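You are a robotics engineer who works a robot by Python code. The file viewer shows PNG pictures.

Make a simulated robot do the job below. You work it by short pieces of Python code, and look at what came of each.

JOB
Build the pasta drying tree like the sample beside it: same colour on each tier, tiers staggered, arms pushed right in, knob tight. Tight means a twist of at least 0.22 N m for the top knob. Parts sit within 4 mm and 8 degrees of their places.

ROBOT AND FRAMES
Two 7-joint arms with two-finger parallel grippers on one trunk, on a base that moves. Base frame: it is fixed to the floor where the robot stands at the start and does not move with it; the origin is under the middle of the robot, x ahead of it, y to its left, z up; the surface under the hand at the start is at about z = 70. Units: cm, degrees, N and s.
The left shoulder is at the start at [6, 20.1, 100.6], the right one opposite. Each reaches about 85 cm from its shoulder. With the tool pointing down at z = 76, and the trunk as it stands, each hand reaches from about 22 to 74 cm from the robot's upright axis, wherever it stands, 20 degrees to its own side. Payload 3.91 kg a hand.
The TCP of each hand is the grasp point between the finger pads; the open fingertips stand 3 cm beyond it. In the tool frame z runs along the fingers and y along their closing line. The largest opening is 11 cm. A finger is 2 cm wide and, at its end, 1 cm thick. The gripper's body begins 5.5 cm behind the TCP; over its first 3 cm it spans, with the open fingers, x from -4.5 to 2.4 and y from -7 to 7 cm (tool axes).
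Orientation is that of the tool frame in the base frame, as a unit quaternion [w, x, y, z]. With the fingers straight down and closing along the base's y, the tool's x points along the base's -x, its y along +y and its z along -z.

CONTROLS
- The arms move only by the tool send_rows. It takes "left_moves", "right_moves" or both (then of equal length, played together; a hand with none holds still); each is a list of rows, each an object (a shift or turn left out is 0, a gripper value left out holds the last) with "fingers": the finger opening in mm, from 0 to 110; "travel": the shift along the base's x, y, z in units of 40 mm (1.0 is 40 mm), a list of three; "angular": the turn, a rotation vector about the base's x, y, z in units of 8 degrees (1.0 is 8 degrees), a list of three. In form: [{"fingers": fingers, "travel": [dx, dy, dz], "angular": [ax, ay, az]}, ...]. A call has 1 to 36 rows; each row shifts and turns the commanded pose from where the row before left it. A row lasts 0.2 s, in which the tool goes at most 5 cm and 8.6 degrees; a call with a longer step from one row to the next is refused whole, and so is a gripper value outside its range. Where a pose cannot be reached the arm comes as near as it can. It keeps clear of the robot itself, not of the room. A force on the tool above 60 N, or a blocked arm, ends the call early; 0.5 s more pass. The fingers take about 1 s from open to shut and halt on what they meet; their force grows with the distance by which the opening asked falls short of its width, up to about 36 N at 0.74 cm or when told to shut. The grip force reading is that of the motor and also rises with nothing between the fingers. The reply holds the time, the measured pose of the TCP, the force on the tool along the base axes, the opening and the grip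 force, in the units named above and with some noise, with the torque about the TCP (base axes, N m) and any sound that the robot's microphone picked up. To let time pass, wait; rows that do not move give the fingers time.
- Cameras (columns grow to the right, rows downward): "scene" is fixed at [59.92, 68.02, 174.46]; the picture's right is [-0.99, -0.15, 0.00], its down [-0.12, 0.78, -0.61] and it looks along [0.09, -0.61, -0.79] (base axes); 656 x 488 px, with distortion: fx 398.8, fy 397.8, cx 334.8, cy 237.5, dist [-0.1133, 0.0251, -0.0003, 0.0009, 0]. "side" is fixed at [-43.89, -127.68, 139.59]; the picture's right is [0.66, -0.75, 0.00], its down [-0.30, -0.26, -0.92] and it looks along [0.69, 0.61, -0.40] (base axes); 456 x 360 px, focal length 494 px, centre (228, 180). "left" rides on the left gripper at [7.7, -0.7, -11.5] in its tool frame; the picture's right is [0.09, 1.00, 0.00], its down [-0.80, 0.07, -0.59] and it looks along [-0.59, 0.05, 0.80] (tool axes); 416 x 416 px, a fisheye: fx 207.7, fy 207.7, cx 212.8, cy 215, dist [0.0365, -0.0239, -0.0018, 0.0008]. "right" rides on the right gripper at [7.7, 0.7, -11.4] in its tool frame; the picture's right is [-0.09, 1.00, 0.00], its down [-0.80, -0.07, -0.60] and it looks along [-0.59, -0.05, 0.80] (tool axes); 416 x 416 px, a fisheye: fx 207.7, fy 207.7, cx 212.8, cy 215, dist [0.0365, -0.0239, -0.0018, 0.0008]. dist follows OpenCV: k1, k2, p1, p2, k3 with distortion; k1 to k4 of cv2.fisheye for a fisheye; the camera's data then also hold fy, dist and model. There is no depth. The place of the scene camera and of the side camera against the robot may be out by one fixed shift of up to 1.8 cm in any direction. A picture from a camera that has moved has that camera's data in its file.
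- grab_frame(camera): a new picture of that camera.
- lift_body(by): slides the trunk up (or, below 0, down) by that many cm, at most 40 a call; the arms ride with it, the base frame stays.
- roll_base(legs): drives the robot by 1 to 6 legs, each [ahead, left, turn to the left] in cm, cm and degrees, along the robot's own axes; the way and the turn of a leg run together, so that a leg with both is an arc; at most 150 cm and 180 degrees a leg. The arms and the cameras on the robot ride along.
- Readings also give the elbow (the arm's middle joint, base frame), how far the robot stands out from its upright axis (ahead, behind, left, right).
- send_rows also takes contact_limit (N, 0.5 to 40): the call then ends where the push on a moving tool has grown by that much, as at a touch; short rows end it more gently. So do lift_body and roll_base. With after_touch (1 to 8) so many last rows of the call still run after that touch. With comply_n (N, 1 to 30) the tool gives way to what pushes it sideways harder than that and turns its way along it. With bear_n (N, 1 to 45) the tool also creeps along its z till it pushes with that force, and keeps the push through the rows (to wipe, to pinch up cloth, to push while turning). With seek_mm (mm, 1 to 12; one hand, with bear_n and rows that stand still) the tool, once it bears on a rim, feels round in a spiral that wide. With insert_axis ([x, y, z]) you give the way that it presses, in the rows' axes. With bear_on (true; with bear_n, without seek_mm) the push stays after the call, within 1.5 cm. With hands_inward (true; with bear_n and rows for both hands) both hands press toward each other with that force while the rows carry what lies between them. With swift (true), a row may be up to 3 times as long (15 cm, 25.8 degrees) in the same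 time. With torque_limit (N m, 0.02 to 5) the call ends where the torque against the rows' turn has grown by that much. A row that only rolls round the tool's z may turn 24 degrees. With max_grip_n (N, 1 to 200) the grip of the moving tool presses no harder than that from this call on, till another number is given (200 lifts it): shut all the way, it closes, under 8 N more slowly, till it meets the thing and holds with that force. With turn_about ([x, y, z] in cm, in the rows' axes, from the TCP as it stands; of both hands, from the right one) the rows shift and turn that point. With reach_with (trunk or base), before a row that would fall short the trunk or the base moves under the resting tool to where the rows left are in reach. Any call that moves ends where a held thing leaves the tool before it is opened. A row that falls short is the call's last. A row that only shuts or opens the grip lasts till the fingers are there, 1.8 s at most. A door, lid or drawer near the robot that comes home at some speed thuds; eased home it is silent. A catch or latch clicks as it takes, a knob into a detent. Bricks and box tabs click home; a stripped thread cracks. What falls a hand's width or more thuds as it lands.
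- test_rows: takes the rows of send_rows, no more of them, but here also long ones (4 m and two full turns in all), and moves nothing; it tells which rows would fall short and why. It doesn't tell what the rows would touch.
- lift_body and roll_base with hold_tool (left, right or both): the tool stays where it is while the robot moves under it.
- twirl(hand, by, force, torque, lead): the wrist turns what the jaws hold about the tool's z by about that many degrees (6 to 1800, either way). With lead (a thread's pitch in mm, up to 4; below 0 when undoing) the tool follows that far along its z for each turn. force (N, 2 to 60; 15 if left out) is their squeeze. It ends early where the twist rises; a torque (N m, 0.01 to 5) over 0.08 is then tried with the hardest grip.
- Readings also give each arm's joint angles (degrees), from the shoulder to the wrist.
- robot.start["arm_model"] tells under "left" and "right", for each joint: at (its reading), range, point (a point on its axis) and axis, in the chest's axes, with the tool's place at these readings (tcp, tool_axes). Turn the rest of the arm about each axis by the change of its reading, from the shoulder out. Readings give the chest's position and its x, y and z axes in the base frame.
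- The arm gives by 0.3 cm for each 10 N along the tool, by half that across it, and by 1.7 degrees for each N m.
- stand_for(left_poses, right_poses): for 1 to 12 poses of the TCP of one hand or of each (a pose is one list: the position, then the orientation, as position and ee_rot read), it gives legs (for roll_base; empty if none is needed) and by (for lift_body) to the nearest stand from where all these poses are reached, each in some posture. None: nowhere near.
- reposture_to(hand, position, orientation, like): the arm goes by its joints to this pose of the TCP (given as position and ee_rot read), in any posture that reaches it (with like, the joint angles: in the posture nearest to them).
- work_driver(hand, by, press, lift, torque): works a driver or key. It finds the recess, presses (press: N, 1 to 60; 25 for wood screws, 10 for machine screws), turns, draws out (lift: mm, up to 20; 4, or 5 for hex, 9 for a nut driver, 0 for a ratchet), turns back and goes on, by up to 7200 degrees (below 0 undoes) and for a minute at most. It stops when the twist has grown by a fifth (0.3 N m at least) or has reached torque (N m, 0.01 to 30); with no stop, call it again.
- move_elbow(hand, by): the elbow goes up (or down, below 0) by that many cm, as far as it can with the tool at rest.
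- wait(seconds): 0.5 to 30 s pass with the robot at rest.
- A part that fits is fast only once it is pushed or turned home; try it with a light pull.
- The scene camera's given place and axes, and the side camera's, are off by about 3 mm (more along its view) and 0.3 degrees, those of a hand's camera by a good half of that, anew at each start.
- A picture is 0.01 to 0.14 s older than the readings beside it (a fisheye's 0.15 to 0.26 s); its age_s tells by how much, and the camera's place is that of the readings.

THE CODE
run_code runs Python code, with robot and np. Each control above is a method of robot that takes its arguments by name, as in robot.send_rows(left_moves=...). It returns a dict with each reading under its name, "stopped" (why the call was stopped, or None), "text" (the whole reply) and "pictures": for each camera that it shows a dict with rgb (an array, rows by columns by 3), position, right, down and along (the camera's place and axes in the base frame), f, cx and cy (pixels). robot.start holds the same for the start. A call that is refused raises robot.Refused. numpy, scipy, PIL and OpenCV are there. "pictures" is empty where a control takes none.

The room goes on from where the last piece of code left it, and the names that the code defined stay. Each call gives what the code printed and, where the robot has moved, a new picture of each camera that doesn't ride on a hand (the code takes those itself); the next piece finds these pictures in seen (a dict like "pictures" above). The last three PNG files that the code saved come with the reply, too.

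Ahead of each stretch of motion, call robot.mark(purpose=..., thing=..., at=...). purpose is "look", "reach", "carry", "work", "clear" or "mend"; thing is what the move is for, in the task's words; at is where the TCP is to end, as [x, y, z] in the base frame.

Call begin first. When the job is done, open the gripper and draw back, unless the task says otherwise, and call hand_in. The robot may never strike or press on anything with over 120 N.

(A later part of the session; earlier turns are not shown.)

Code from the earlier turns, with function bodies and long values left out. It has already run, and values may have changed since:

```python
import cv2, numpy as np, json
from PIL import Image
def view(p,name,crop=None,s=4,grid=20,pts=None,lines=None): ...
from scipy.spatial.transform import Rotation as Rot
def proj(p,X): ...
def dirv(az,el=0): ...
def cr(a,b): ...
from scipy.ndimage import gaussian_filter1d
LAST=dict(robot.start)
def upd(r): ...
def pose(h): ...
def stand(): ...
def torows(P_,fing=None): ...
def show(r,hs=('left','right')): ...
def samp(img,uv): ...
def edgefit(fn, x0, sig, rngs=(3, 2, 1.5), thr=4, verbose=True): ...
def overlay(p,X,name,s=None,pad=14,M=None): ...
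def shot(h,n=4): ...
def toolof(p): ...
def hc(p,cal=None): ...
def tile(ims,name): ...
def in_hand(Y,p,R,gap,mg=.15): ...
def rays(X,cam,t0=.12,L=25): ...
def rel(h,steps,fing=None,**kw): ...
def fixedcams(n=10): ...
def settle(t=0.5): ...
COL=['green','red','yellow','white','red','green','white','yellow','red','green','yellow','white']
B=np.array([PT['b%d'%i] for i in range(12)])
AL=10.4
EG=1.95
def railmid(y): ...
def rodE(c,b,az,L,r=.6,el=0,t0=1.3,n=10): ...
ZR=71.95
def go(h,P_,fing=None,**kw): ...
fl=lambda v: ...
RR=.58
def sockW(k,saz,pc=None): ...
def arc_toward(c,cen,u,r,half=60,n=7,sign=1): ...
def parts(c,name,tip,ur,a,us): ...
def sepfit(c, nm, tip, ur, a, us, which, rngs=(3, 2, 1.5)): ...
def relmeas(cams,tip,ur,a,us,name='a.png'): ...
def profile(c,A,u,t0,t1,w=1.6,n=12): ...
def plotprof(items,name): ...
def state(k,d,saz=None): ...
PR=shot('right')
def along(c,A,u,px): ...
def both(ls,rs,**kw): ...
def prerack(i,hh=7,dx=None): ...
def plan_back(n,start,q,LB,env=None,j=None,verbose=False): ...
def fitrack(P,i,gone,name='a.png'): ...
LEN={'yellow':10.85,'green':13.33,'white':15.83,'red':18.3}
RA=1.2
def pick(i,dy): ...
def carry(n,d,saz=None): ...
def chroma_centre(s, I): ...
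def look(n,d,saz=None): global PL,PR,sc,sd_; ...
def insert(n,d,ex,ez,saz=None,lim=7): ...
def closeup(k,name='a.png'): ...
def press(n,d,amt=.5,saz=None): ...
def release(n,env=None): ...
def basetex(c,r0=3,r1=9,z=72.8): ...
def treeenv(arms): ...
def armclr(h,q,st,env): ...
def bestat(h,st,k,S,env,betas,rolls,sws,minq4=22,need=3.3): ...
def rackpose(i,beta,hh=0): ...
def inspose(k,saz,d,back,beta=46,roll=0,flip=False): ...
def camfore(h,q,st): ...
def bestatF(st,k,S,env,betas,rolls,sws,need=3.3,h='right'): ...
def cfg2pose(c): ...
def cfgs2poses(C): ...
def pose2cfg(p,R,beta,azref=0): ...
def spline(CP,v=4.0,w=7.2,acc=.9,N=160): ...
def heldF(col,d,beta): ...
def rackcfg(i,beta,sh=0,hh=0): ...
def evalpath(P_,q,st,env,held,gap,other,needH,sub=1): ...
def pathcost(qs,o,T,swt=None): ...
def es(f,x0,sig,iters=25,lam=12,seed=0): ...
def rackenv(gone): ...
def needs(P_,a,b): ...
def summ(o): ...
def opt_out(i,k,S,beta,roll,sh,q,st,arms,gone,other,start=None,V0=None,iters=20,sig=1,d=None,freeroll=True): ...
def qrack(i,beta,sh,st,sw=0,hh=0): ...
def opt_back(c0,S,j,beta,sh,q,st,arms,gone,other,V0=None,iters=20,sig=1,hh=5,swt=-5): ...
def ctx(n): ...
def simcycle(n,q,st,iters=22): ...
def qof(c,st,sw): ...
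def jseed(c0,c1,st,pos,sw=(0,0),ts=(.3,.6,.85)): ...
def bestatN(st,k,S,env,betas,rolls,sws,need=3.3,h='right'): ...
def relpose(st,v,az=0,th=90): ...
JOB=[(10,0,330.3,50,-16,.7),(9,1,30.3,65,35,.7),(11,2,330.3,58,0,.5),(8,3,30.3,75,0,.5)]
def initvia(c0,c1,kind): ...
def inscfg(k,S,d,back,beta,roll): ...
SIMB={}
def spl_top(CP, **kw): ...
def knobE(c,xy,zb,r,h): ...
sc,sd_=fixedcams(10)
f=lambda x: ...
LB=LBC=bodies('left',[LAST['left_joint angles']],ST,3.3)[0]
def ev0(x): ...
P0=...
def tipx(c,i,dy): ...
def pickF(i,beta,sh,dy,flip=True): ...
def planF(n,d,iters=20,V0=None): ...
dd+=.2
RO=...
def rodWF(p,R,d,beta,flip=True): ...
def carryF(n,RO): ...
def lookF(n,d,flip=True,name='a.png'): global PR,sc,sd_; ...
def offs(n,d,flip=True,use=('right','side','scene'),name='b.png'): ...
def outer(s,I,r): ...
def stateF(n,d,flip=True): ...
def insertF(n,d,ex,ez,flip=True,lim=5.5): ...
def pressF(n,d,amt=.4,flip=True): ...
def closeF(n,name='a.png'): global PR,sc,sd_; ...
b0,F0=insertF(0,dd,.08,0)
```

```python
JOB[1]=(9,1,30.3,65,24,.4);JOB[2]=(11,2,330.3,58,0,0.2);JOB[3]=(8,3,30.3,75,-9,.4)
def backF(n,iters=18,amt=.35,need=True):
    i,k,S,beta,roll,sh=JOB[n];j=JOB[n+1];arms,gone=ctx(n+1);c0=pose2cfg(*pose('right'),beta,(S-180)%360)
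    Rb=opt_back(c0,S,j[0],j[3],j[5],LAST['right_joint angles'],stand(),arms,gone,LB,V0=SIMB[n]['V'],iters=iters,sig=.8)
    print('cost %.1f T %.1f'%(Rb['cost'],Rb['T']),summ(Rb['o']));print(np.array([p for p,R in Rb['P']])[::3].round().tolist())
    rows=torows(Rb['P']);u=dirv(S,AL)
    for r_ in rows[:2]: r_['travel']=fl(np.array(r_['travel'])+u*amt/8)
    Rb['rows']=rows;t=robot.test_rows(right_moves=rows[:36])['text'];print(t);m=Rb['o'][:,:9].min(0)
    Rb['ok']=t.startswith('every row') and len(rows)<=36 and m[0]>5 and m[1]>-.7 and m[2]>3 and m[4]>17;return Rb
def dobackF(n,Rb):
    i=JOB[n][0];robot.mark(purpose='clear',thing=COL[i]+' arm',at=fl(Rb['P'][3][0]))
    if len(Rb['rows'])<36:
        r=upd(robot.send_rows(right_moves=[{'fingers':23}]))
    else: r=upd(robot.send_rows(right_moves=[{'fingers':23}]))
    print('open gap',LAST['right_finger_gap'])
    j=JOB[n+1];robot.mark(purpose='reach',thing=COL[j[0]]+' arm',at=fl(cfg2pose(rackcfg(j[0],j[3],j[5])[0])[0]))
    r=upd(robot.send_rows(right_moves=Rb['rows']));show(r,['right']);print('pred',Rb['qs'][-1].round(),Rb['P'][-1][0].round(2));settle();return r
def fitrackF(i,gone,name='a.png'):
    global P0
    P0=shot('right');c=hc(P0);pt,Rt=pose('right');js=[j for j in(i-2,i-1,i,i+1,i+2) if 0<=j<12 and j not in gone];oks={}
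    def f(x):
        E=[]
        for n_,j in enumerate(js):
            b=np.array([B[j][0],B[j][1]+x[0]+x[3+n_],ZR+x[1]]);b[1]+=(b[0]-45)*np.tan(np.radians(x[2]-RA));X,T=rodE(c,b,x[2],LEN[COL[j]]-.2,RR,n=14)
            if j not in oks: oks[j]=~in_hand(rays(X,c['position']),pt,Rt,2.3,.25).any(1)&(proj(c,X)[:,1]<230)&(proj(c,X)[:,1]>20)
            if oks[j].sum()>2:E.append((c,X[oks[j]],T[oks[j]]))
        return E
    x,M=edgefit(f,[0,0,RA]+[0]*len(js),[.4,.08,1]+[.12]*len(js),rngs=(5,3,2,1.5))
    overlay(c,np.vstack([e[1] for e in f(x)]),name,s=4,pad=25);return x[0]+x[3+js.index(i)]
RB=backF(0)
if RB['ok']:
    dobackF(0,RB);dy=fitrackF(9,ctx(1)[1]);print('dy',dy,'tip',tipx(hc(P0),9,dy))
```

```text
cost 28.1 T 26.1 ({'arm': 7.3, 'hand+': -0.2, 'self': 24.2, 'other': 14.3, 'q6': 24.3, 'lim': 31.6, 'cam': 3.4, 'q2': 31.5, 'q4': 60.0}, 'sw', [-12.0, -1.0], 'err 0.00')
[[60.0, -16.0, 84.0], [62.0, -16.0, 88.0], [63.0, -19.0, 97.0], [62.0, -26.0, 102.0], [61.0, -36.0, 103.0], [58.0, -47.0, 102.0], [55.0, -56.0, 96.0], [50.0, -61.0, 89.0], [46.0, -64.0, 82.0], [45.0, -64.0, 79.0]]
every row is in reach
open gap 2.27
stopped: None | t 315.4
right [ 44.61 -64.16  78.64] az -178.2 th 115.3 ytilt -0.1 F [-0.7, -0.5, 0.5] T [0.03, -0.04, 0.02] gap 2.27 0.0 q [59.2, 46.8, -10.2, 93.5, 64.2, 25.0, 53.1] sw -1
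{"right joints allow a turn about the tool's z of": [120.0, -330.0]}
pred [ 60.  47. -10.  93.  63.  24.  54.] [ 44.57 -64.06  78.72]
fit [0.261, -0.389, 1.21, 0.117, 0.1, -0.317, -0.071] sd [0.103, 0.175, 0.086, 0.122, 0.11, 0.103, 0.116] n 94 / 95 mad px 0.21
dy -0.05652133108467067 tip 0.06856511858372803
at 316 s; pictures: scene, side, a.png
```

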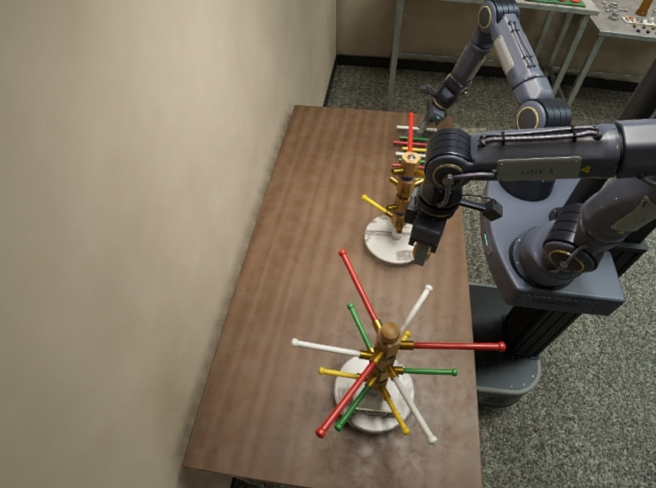

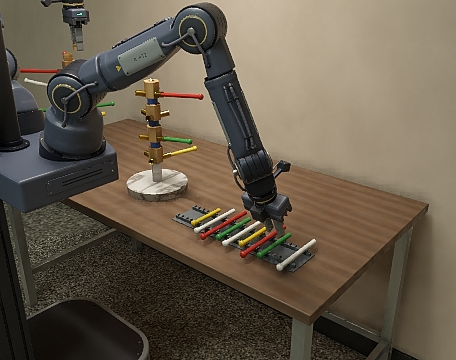

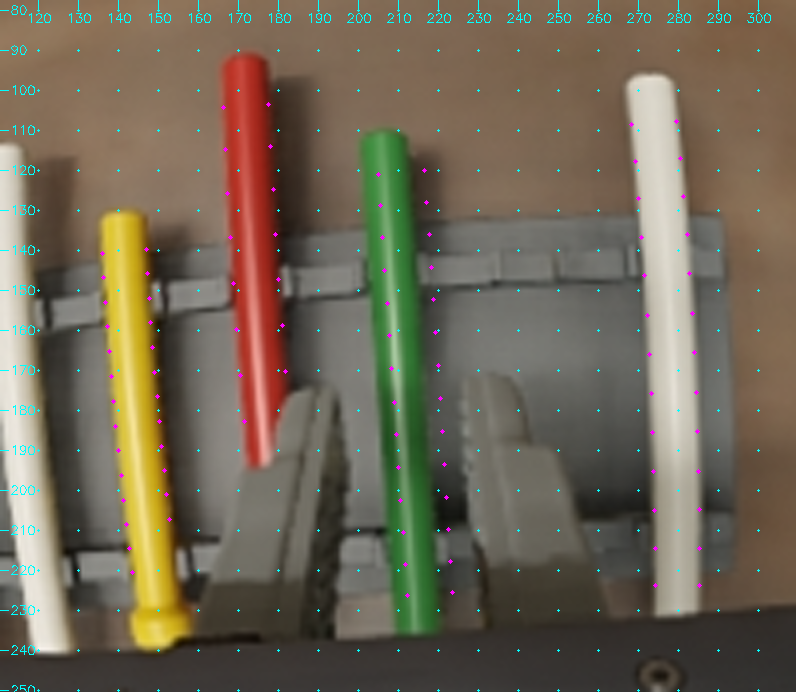

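```python
def rackdy(i,dy0=.25,bias=.1):
    c=hc(P0);u=dirv(RA);A=np.array([B[i][0],B[i][1]+dy0,ZR]);L=LEN[COL[i]];t=railmid(B[i][1])-B[i][0]
    s,I,n1=profile(c,A,u,min(t+4.9,L-1.2),L-.4,1.5);cs,rr=chroma_centre(s,I) if COL[i] in('green','red') else outer(s,I,RR)
    dy=dy0+cs/n1[1];print('rack dy (camera) %.2f r %.2f'%(dy,rr),'tip %.2f'%tipx(c,i,dy));return dy-bias
dy=rackdy(9)
if abs(dy-.19)<.12:
    ok,dd=pickF(9,65,.4,dy);dd+=.1
    if ok: RO=planF(1,dd,22);print(len(RO['P'])-1)
```

```text
rack dy (camera) 0.29 r 0.58 tip 0.11
stopped: None | t 318.1
right [ 44.66 -63.89  73.68] az -179.1 th 115.1 ytilt -0.4 F [-0.2, 1.3, -0.1] T [-0.01, 0.02, 0.04] gap 1.03 36.1 q [63.0, 54.4, -6.0, 89.4, 68.7, 21.6, 47.1] sw -4
{'left_mean force': [0.09, -0.02, -0.09], 'right_mean force': [0.19, 0.16, -0.04], "right joints allow a turn about the tool's z of": [130.0, -330.0]}
d 7.53 miss [ 0.09 -0.02 -0.04]
cost 38.8 T 36.3 roll 24 ({'arm': 8.0, 'hand+': -0.0, 'self': 20.8, 'other': 14.5, 'q6': 21.6, 'lim': 27.2, 'cam': 1.3, 'q2': 38.3, 'q4': 42.8}, 'sw', [-4.0, -24.0], 'err 0.00')
[[45.0, -64.0, 74.0], [45.0, -64.0, 78.0], [52.0, -61.0, 86.0], [58.0, -57.0, 92.0], [65.0, -51.0, 99.0], [70.0, -44.0, 106.0], [74.0, -35.0, 111.0], [75.0, -28.0, 111.0], [72.0, -21.0, 106.0], [69.0, -15.0, 100.0], [68.0, -10.0, 96.0], [68.0, -5.0, 94.0], [67.0, -4.0, 92.0]]
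every row is in reach
37
at 318 s; pictures: scene, side
```

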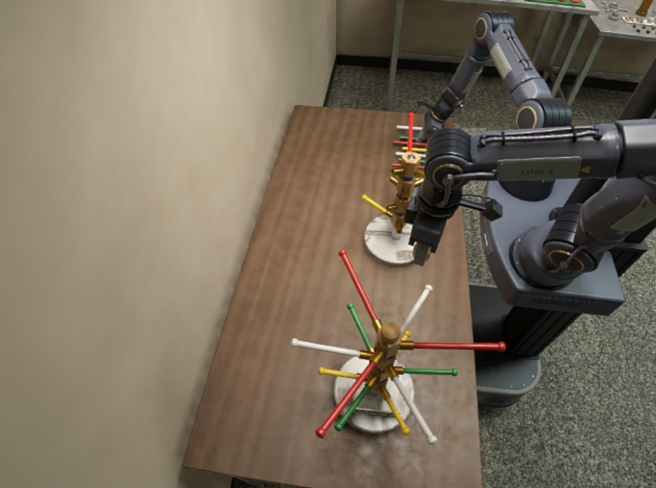

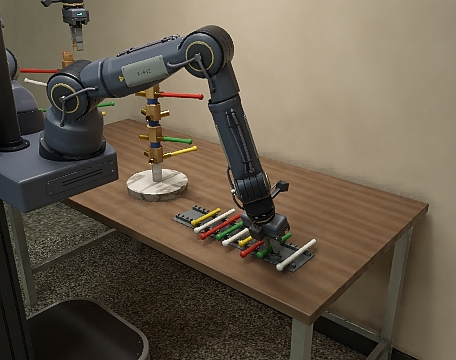

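```python
from scipy.spatial.transform import Slerp
def resample(P_,n):
    t=np.arange(len(P_));tq=np.linspace(0,t[-1],n+1);p=np.array([x[0] for x in P_]);Rs=Slerp(t,Rot.from_matrix([x[1] for x in P_]))(tq).as_matrix()
    return [(np.array([np.interp(a,t,p[:,i]) for i in range(3)]),R) for a,R in zip(tq,Rs)]
def fit36(RO,n):
    i,k,S,beta,roll,sh=JOB[n]
    if len(RO['P'])>37: qe=RO['qs'][len(RO['P'])-1];RO['P']=resample(RO['P'],36);RO['qs']=np.array([qe]*37)
    rows=torows(RO['P']);mx=max(np.linalg.norm(r['travel'])*4 for r in rows),max(np.linalg.norm(r['angular'])*8 for r in rows)
    t=robot.test_rows(right_moves=torows(resample(RO['P'],30)+[cfg2pose(inscfg(k,S,RO['d'],b,beta,RO['roll'])) for b in(3,.1)]))['text'];print(np.round(mx,2),t);return t.startswith('every row') and mx[0]<4.9 and mx[1]<8.5
if fit36(RO,1):
    r=carryF(1,RO);lookF(1,dd);tot=offs(1,dd)
```

```text
[3.91 7.26] every row is in reach
stopped: None | t 326.5
right [65.78 -4.29 92.19] az 34.8 th 103.5 ytilt 23.8 F [0.2, 0.3, -0.3] T [0.03, 0.0, 0.0] gap 1.03 35.5 q [-13.9, 73.6, 5.8, 49.2, -5.8, 83.1, -14.3] sw -25
{"right joints allow a turn about the tool's z of": [200.0, -170.0]}
pred q [-15.  75.   5.  47.  -5.  84. -15.]
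nominal back 5.81 off [-0.03  0.06 -0.05] angle 0.2
right dir (side,up) [0.93 0.37] rod -0.02 sock 0.11
side dir (side,up) [0.82 0.57] rod -0.09 sock -0.13
scene dir (side,up) [ 0.76 -0.65] rod -0.21 sock -0.05
nominal [ 0.07 -0.05] total offset (side,up) [-0.07  0.  ]
at 327 s; pictures: scene, side, a.png, b.png
```

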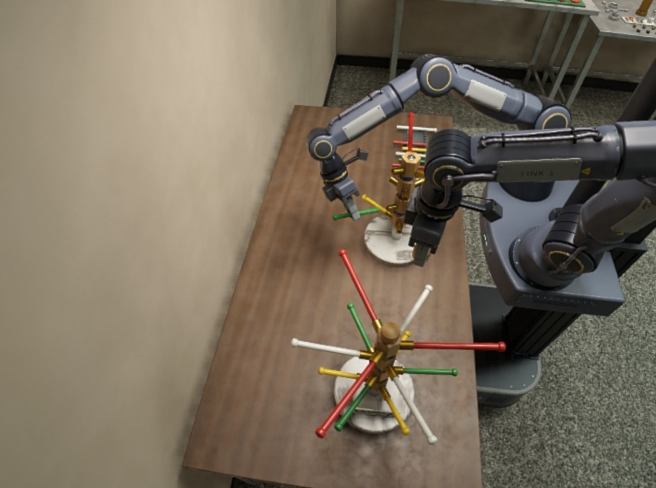

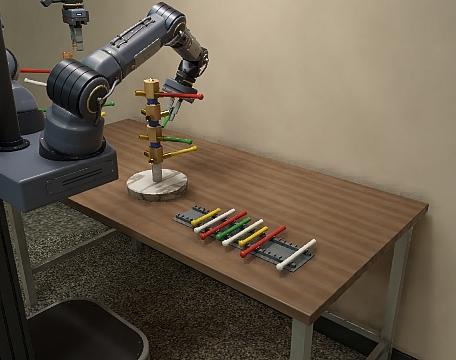

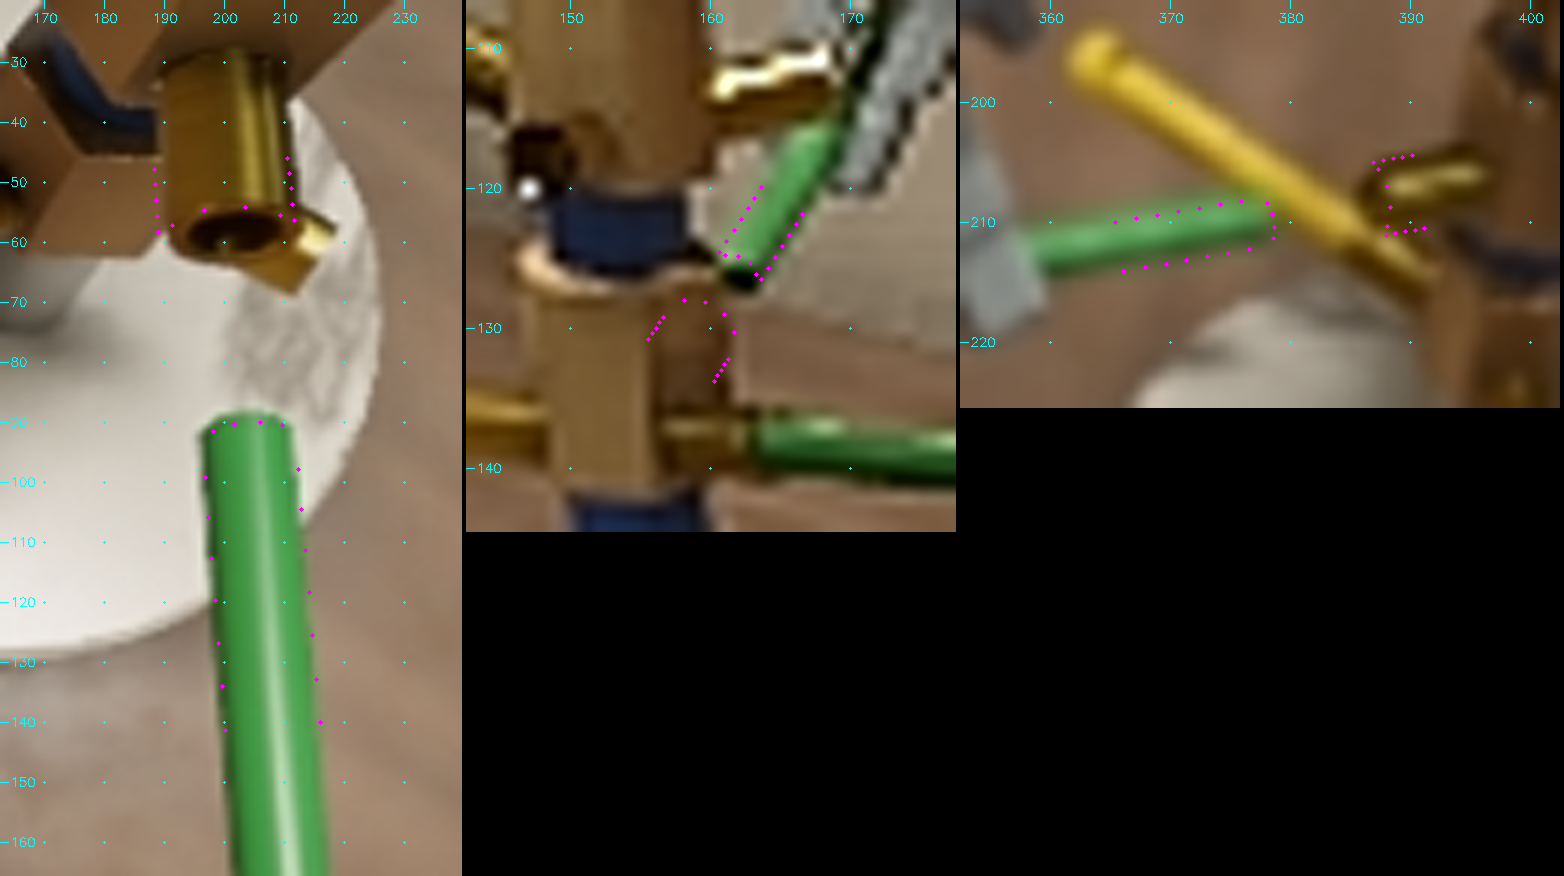

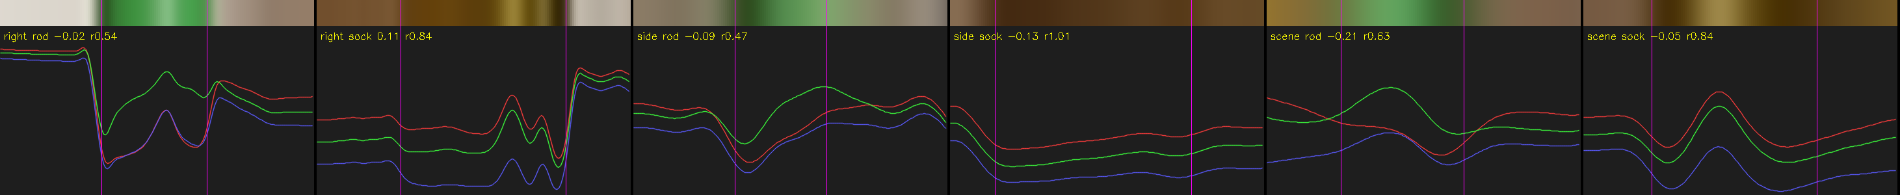

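```python
dd+=.1
b0,F0=insertF(1,dd,.08,0)
if b0<.7: print(pressF(1,dd))
closeF(1)
if b0<.7: RB=backF(1,20)
```

```text
stopped: stopped in row 18 (right hand): the force on the tool changed by as much as was asked; the commanded pose now lies on the row's line, as far along as the tool got | t 331.1
right [61.44 -7.09 91.27] az 34.9 th 103.4 ytilt 23.8 F [1.7, 0.9, -0.1] T [0.1, -0.05, -0.03] gap 1.03 35.7 q [-11.6, 65.3, 5.5, 68.2, -6.2, 72.4, -14.9] sw -24
{"right joints allow a turn about the tool's z of": [220.0, -180.0], 'stopped in row 18 (right hand)': "the force on the tool changed by as much as was asked; the commanded pose now lies on the row's line, as far along as the tool got"}
back 0.44 side -0.09 up -0.02 | F along 1.9 side -0.1 up -0.4
stopped: None | t 331.9
right [61.42 -7.11 91.28] az 34.7 th 103.2 ytilt 23.7 F [6.9, 5.0, 2.3] T [0.01, -0.02, -0.06] gap 1.03 36.0 q [-11.6, 64.9, 5.5, 68.8, -6.2, 71.8, -14.9] sw -24
{'left_mean force': [0.71, -0.17, -0.3], 'right_mean force': [8.04, 4.57, 2.75], "right joints allow a turn about the tool's z of": [220.0, -180.0]}
back 0.42 side -0.06 up -0.03 | F along 8.8 side 0.8 up 0.7
(np.float64(0.422430548905078), np.float64(8.755946417252739))
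cost 35.6 T 34.6 ({'arm': 8.3, 'hand+': -0.1, 'self': 25.1, 'other': 14.3, 'q6': 36.2, 'lim': 21.9, 'cam': 1.5, 'q2': 41.0, 'q4': 30.9}, 'sw', [-24.0, 1.0], 'err 0.00')
[[61.0, -7.0, 91.0], [63.0, -8.0, 96.0], [63.0, -12.0, 104.0], [65.0, -16.0, 111.0], [71.0, -23.0, 113.0], [76.0, -33.0, 111.0], [76.0, -43.0, 106.0], [73.0, -53.0, 101.0], [67.0, -60.0, 95.0], [59.0, -66.0, 90.0], [51.0, -69.0, 85.0], [45.0, -71.0, 80.0]]
every row is in reach
at 332 s; pictures: scene, side, a.png
```

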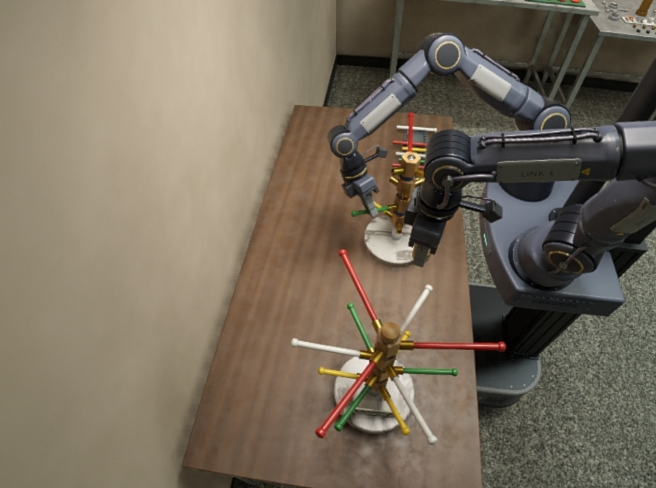

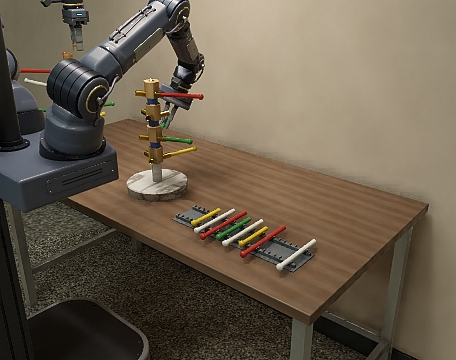

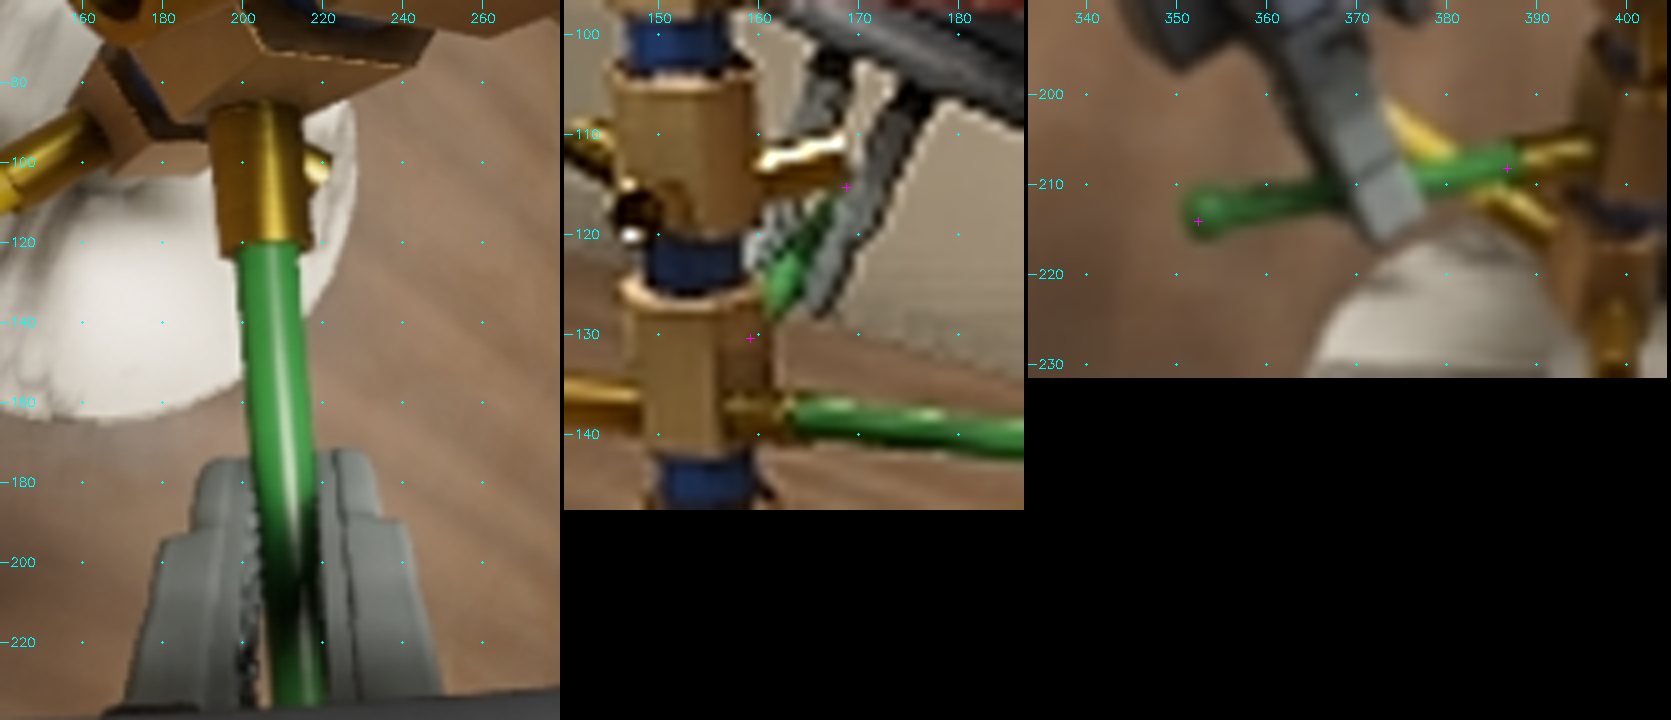

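```python
def inhand_t(c,beta,px,flip=True,r=.58):
    p,R=c['tcp'],toolof(c);g=p+EG*R[:,2];u=R@np.array([(1 if flip else -1)*np.sin(np.radians(beta)),0,np.cos(np.radians(beta))]);v=c['position']-g;v=v-u*(v@u);v/=np.linalg.norm(v)
    return along(c,g+r*v,u,px)[0]
c=hc(PR)
print('green: tip %.2f mouth %.2f'%(inhand_t(c,65,(204,88.5)),inhand_t(c,65,(206.5,119.7))),'yellow: tip %.2f mouth %.2f'%(inhand_t(c,50,(206,111.3)),inhand_t(c,50,(208,139.3))))
view(PR,'a.png',(180,100,240,140),14,10);
```

```text
green: tip 7.72 mouth 5.26 yellow: tip 6.50 mouth 3.97
at 332 s; pictures: a.png
```

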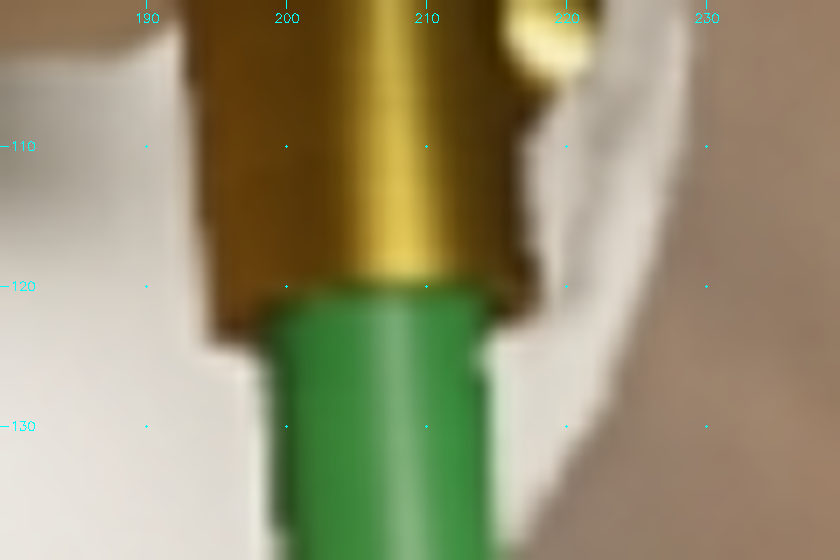

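```python
if RB['ok']:
    dobackF(1,RB);P0=shot('right');dy=rackdy(11);view(P0,'a.png',(120,70,320,250),4,20)
    if abs(dy-.2)<.15:
        ok,dd=pickF(11,58,.2,dy);dd+=.2
        if ok: RO=planF(2,dd,18);print(len(RO['P'])-1)
```

```text
open gap 2.35
stopped: None | t 342.0
right [ 44.38 -70.68  78.61] az -178.3 th 122.5 ytilt 0.0 F [-0.3, 0.1, 0.1] T [-0.01, -0.01, -0.04] gap 2.35 0.1 q [66.7, 52.0, -8.7, 79.4, 61.9, 36.1, 54.1] sw 0
{"right joints allow a turn about the tool's z of": [120.0, -310.0]}
pred [ 66.  52. -10.  79.  62.  36.  55.] [ 44.7  -70.85  78.6 ]
rack dy (camera) 0.39 r 0.62 tip 0.13
stopped: None | t 344.7
right [ 44.78 -70.46  73.5 ] az -178.9 th 121.9 ytilt -0.0 F [-0.7, -0.3, 0.3] T [0.0, 0.02, 0.01] gap 1.04 35.7 q [67.8, 59.4, -7.1, 74.5, 63.8, 33.6, 51.8] sw -1
{'left_mean force': [0.02, 0.17, -0.16], 'right_mean force': [-0.02, 0.37, 0.14], "right joints allow a turn about the tool's z of": [120.0, -300.0]}
d 8.53 miss [ 0.08  0.1  -0.1 ]
cost 27.1 T 26.5 roll -1 ({'arm': 15.2, 'hand+': -0.1, 'self': 21.1, 'other': 14.4, 'q6': 33.4, 'lim': 29.0, 'cam': 2.4, 'q2': 45.1, 'q4': 55.4}, 'sw', [-1.0, -16.0], 'err 0.00')
[[45.0, -70.0, 74.0], [45.0, -70.0, 78.0], [51.0, -68.0, 86.0], [57.0, -65.0, 92.0], [63.0, -58.0, 97.0], [66.0, -48.0, 100.0], [67.0, -38.0, 99.0], [69.0, -30.0, 99.0], [69.0, -23.0, 100.0], [67.0, -20.0, 100.0]]
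every row is in reach
27
at 345 s; pictures: scene, side, a.png
```

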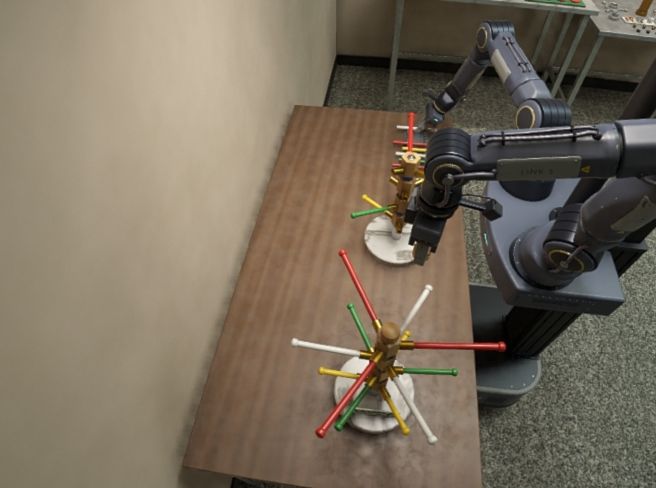

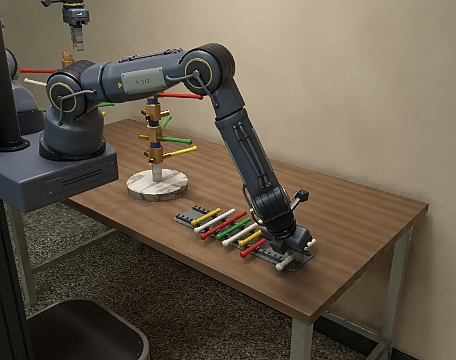

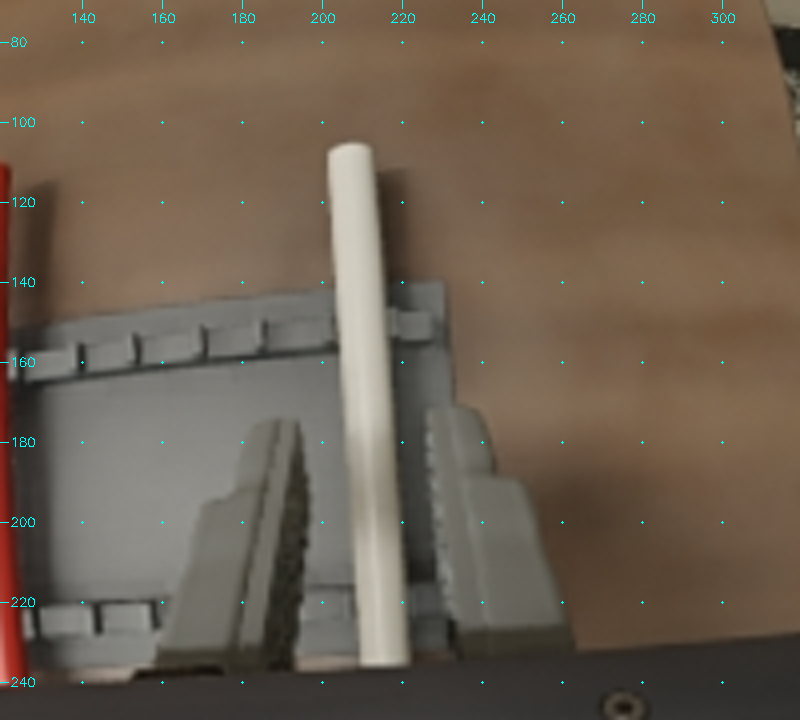

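```python
if fit36(RO,2):
    r=carryF(2,RO);lookF(2,dd);tot=offs(2,dd);PRE=PR
```

```text
[3.87 7.06] every row is in reach
stopped: None | t 351.3
right [ 66.97 -20.54  99.43] az -30.0 th 111.7 ytilt -0.9 F [-0.7, -0.5, -0.9] T [-0.01, 0.01, 0.04] gap 1.03 36.1 q [-7.4, 55.0, -6.0, 61.2, -3.1, 83.6, 37.6] sw -15
{"right joints allow a turn about the tool's z of": [150.0, -230.0]}
pred q [-8. 56. -6. 61. -3. 84. 38.]
nominal back 6.15 off [-0.04 -0.11 -0.1 ] angle 0.1
right dir (side,up) [ 1.   -0.06] rod -0.02 sock 0.02
side dir (side,up) [0.31 0.95] rod 0.20 sock -0.05
scene dir (side,up) [ 0.75 -0.66] rod -0.30 sock 0.01
nominal [-0.11 -0.11] total offset (side,up) [-0.15  0.12]
at 352 s; pictures: scene, side, a.png, b.png
```

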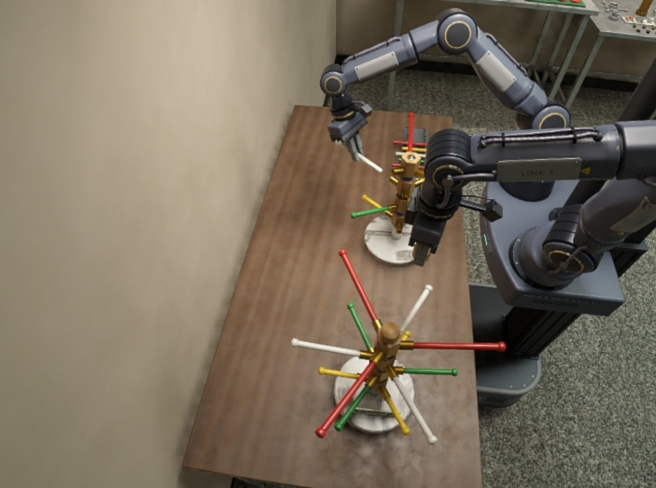

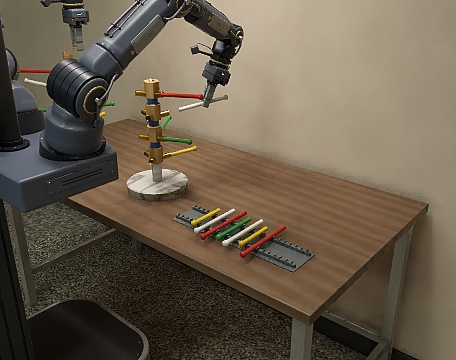

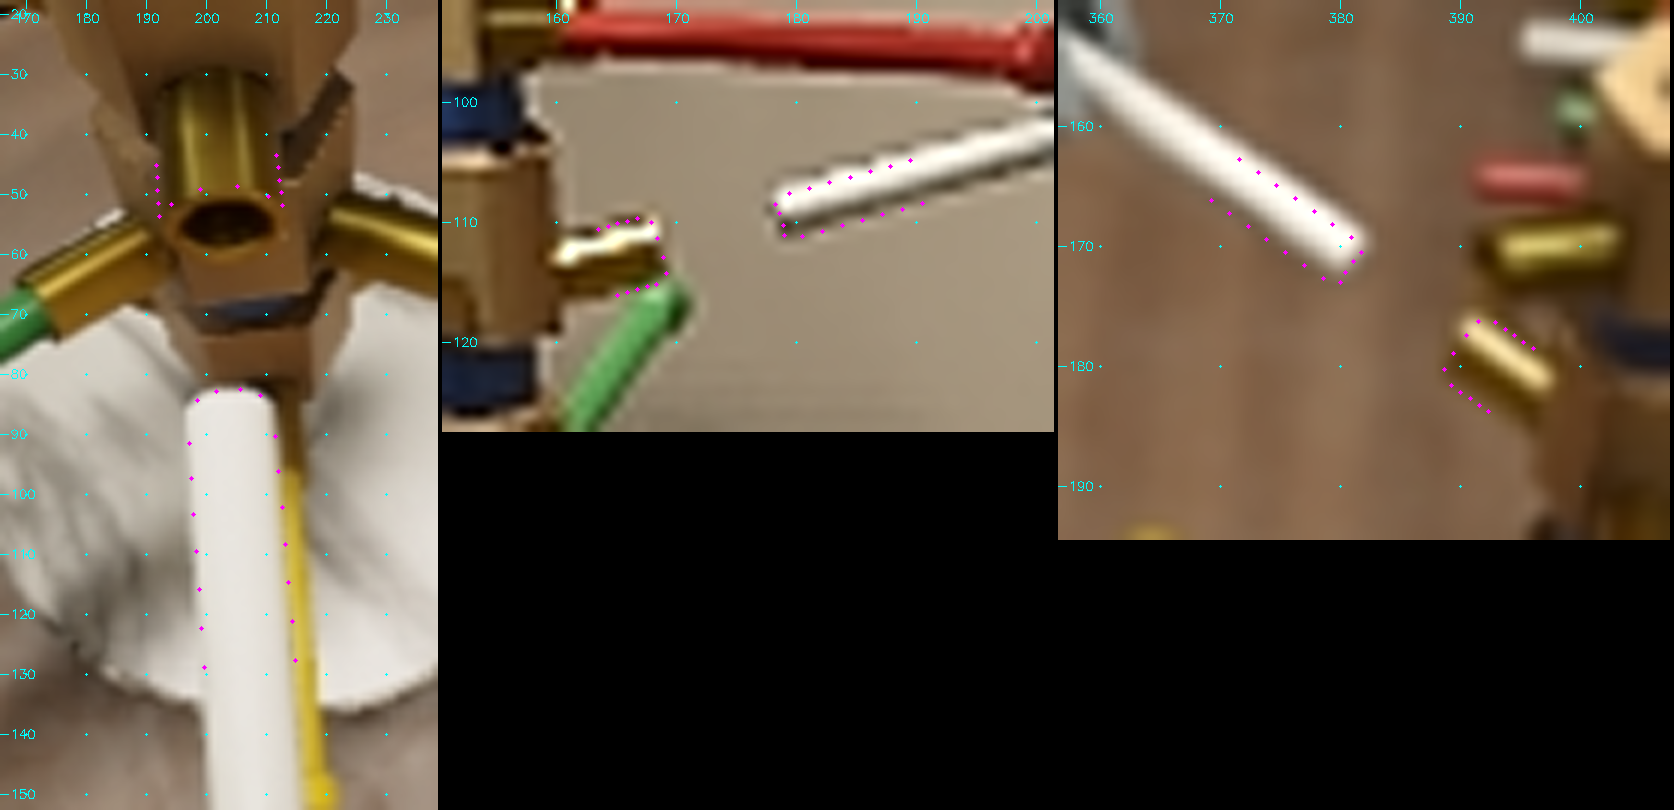

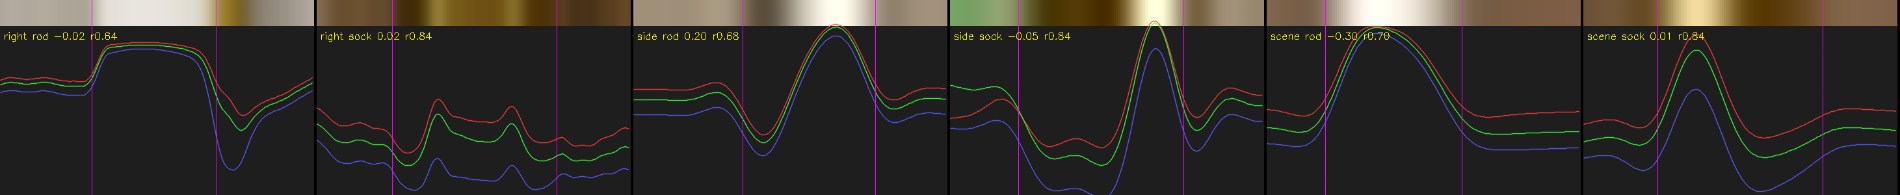

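```python
def depthF(n,PRE,flip=True):
    # tip and mouth along the held rod, both from the hand camera
    beta=JOB[n][3];out=[]
    for P_,t0,w in((PRE,dd,.5),(PR,dd-2.5,.6)):
        c=hc(P_);p,R=c['tcp'],toolof(c);g=p+EG*R[:,2]-.06*R[:,1];u=R@np.array([np.sin(np.radians(beta)),0,np.cos(np.radians(beta))]);v=c['position']-g;v=v-u*(v@u);v/=np.linalg.norm(v);w_=cr(u,v)
        T=np.arange(t0-w,t0+w,.02);I=sum(samp(c['rgb'],proj(c,g+.58*(np.cos(a)*v+np.sin(a)*w_)+T[:,None]*u)) for a in(-.5,-.25,0,.25,.5))/5
        gr=np.linalg.norm(np.gradient(gaussian_filter1d(I,1.5,axis=0),axis=0),axis=1);out.append(T[gr.argmax()])
    print('tip %.2f mouth %.2f depth %.2f'%(*out,out[0]-out[1]));return out[0]-out[1]
b0,F0=insertF(2,dd,.17,-.03,lim=5)
if b0<.7: print(pressF(2,dd,.35))
closeF(2);depthF(2,PRE)
if b0<.7: RB=backF(2,22)
```

```text
stopped: stopped in row 19 (right hand): the force on the tool changed by as much as was asked; the commanded pose now lies on the row's line, as far along as the tool got | t 356.1
right [ 61.91 -17.51  98.53] az -30.2 th 111.5 ytilt -0.9 F [0.9, -0.4, -1.0] T [-0.01, -0.07, 0.01] gap 1.03 36.0 q [-11.0, 49.5, -5.6, 76.5, -2.7, 74.1, 41.4] sw -16
{"right joints allow a turn about the tool's z of": [170.0, -240.0], 'stopped in row 19 (right hand)': "the force on the tool changed by as much as was asked; the commanded pose now lies on the row's line, as far along as the tool got"}
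back 0.21 side 0.03 up 0.04 | F along 0.8 side 0.1 up -1.2
stopped: None | t 356.9
right [ 61.87 -17.52  98.54] az -30.4 th 111.2 ytilt -0.8 F [6.5, -2.7, 1.6] T [0.01, -0.06, -0.07] gap 1.03 36.1 q [-11.1, 49.2, -5.7, 76.9, -2.7, 73.7, 41.6] sw -16
{'left_mean force': [-0.07, 0.14, -0.32], 'right_mean force': [7.17, -2.82, 1.47], "right joints allow a turn about the tool's z of": [170.0, -250.0]}
back 0.19 side 0.05 up -0.00 | F along 7.2 side 0.9 up 0.3
(np.float64(0.1904953706550766), np.float64(7.157939608372018))
tip 8.73 mouth 6.23 depth 2.50
cost 28.4 T 26.6 ({'arm': 14.2, 'hand+': -0.2, 'self': 22.7, 'other': 14.3, 'q6': 23.8, 'lim': 26.7, 'cam': 3.2, 'q2': 14.3, 'q4': 73.0}, 'sw', [-16.0, 9.0], 'err 0.00')
[[62.0, -18.0, 99.0], [63.0, -18.0, 103.0], [60.0, -21.0, 112.0], [57.0, -29.0, 116.0], [55.0, -40.0, 116.0], [52.0, -49.0, 110.0], [49.0, -55.0, 100.0], [47.0, -58.0, 91.0], [45.0, -60.0, 83.0], [45.0, -61.0, 79.0]]
every row is in reach
at 357 s; pictures: scene, side, a.png
```

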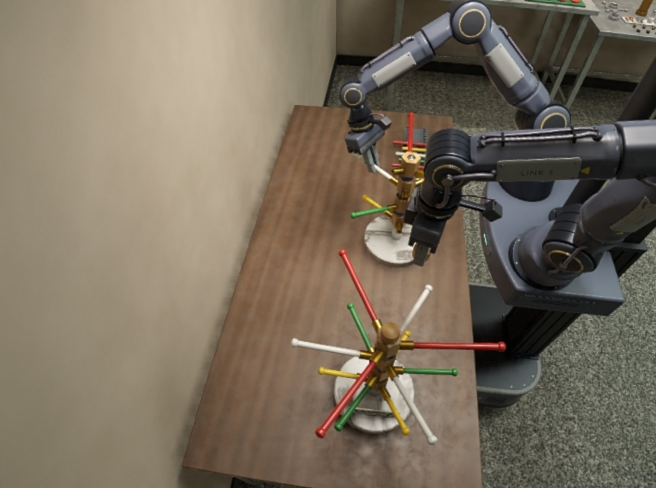

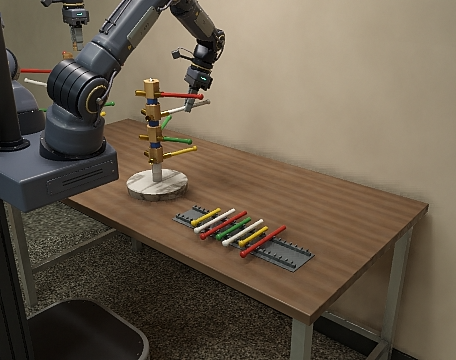

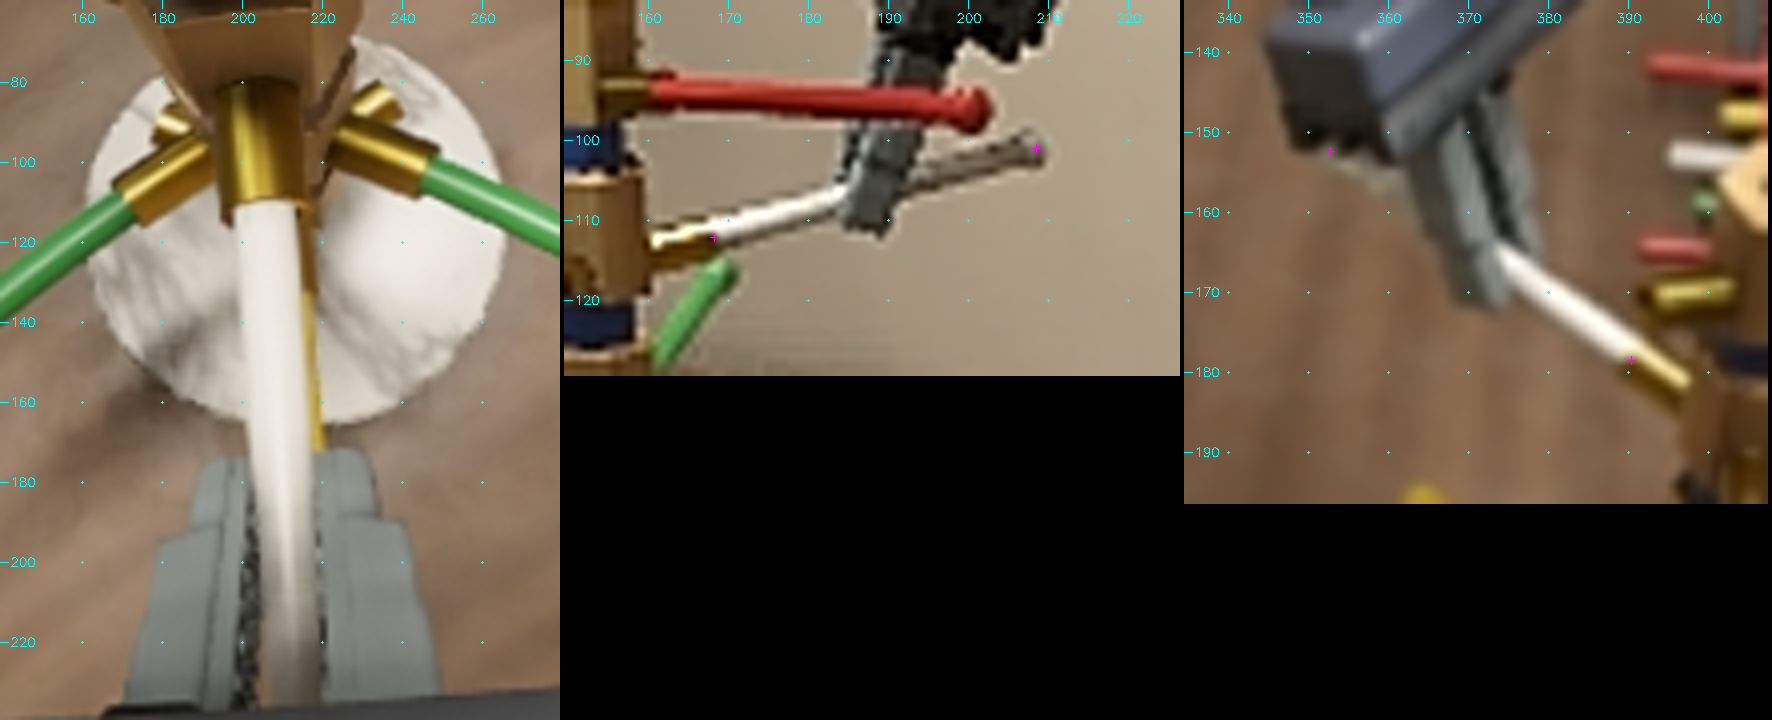

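```python
if RB['ok']:
    dobackF(2,RB);P0=shot('right');dy=rackdy(8);view(P0,'a.png',(120,40,320,250),4,20)
    if abs(dy-.2)<.17:
        ok,dd=pickF(8,75,.4,dy);dd+=.15
        if ok: RO=planF(3,dd,25);print(len(RO['P'])-1)
```

```text
open gap 2.26
stopped: None | t 364.8
right [ 44.85 -60.55  78.65] az -178.3 th 105.4 ytilt -0.1 F [0.0, 1.2, -0.3] T [-0.03, 0.01, 0.0] gap 2.26 0.1 q [41.8, 47.5, -25.4, 97.7, 62.1, 23.6, 64.8] sw 8
{"right joints allow a turn about the tool's z of": [110.0, -340.0]}
pred [ 41.  48. -26.  98.  62.  24.  66.] [ 44.82 -60.62  78.83]
rack dy (camera) 0.22 r 0.61 tip 0.07
stopped: None | t 367.7
right [ 44.92 -60.43  73.85] az -178.8 th 104.8 ytilt -0.3 F [0.6, 0.8, -0.6] T [0.01, 0.0, 0.0] gap 1.07 36.3 q [46.2, 54.3, -20.9, 93.6, 66.0, 20.1, 60.5] sw 6
{'left_mean force': [0.11, -0.05, -0.26], 'right_mean force': [0.01, 0.38, -0.13], "right joints allow a turn about the tool's z of": [120.0, -340.0]}
d 9.98 miss [0.1  0.07 0.02]
cost 38.3 T 35.3 roll -15 ({'arm': 14.2, 'hand+': 0.0, 'self': 23.0, 'other': 11.3, 'q6': 20.1, 'lim': 30.5, 'cam': 1.3, 'q2': 37.8, 'q4': 47.0}, 'sw', [6.0, -2.0], 'err 0.00')
[[45.0, -60.0, 74.0], [46.0, -60.0, 78.0], [52.0, -58.0, 86.0], [59.0, -54.0, 94.0], [65.0, -49.0, 103.0], [70.0, -43.0, 111.0], [73.0, -35.0, 115.0], [73.0, -27.0, 112.0], [72.0, -18.0, 106.0], [71.0, -10.0, 102.0], [70.0, -5.0, 103.0], [69.0, -2.0, 106.0], [67.0, -2.0, 107.0]]
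every row is in reach
36
at 368 s; pictures: scene, side, a.png
```

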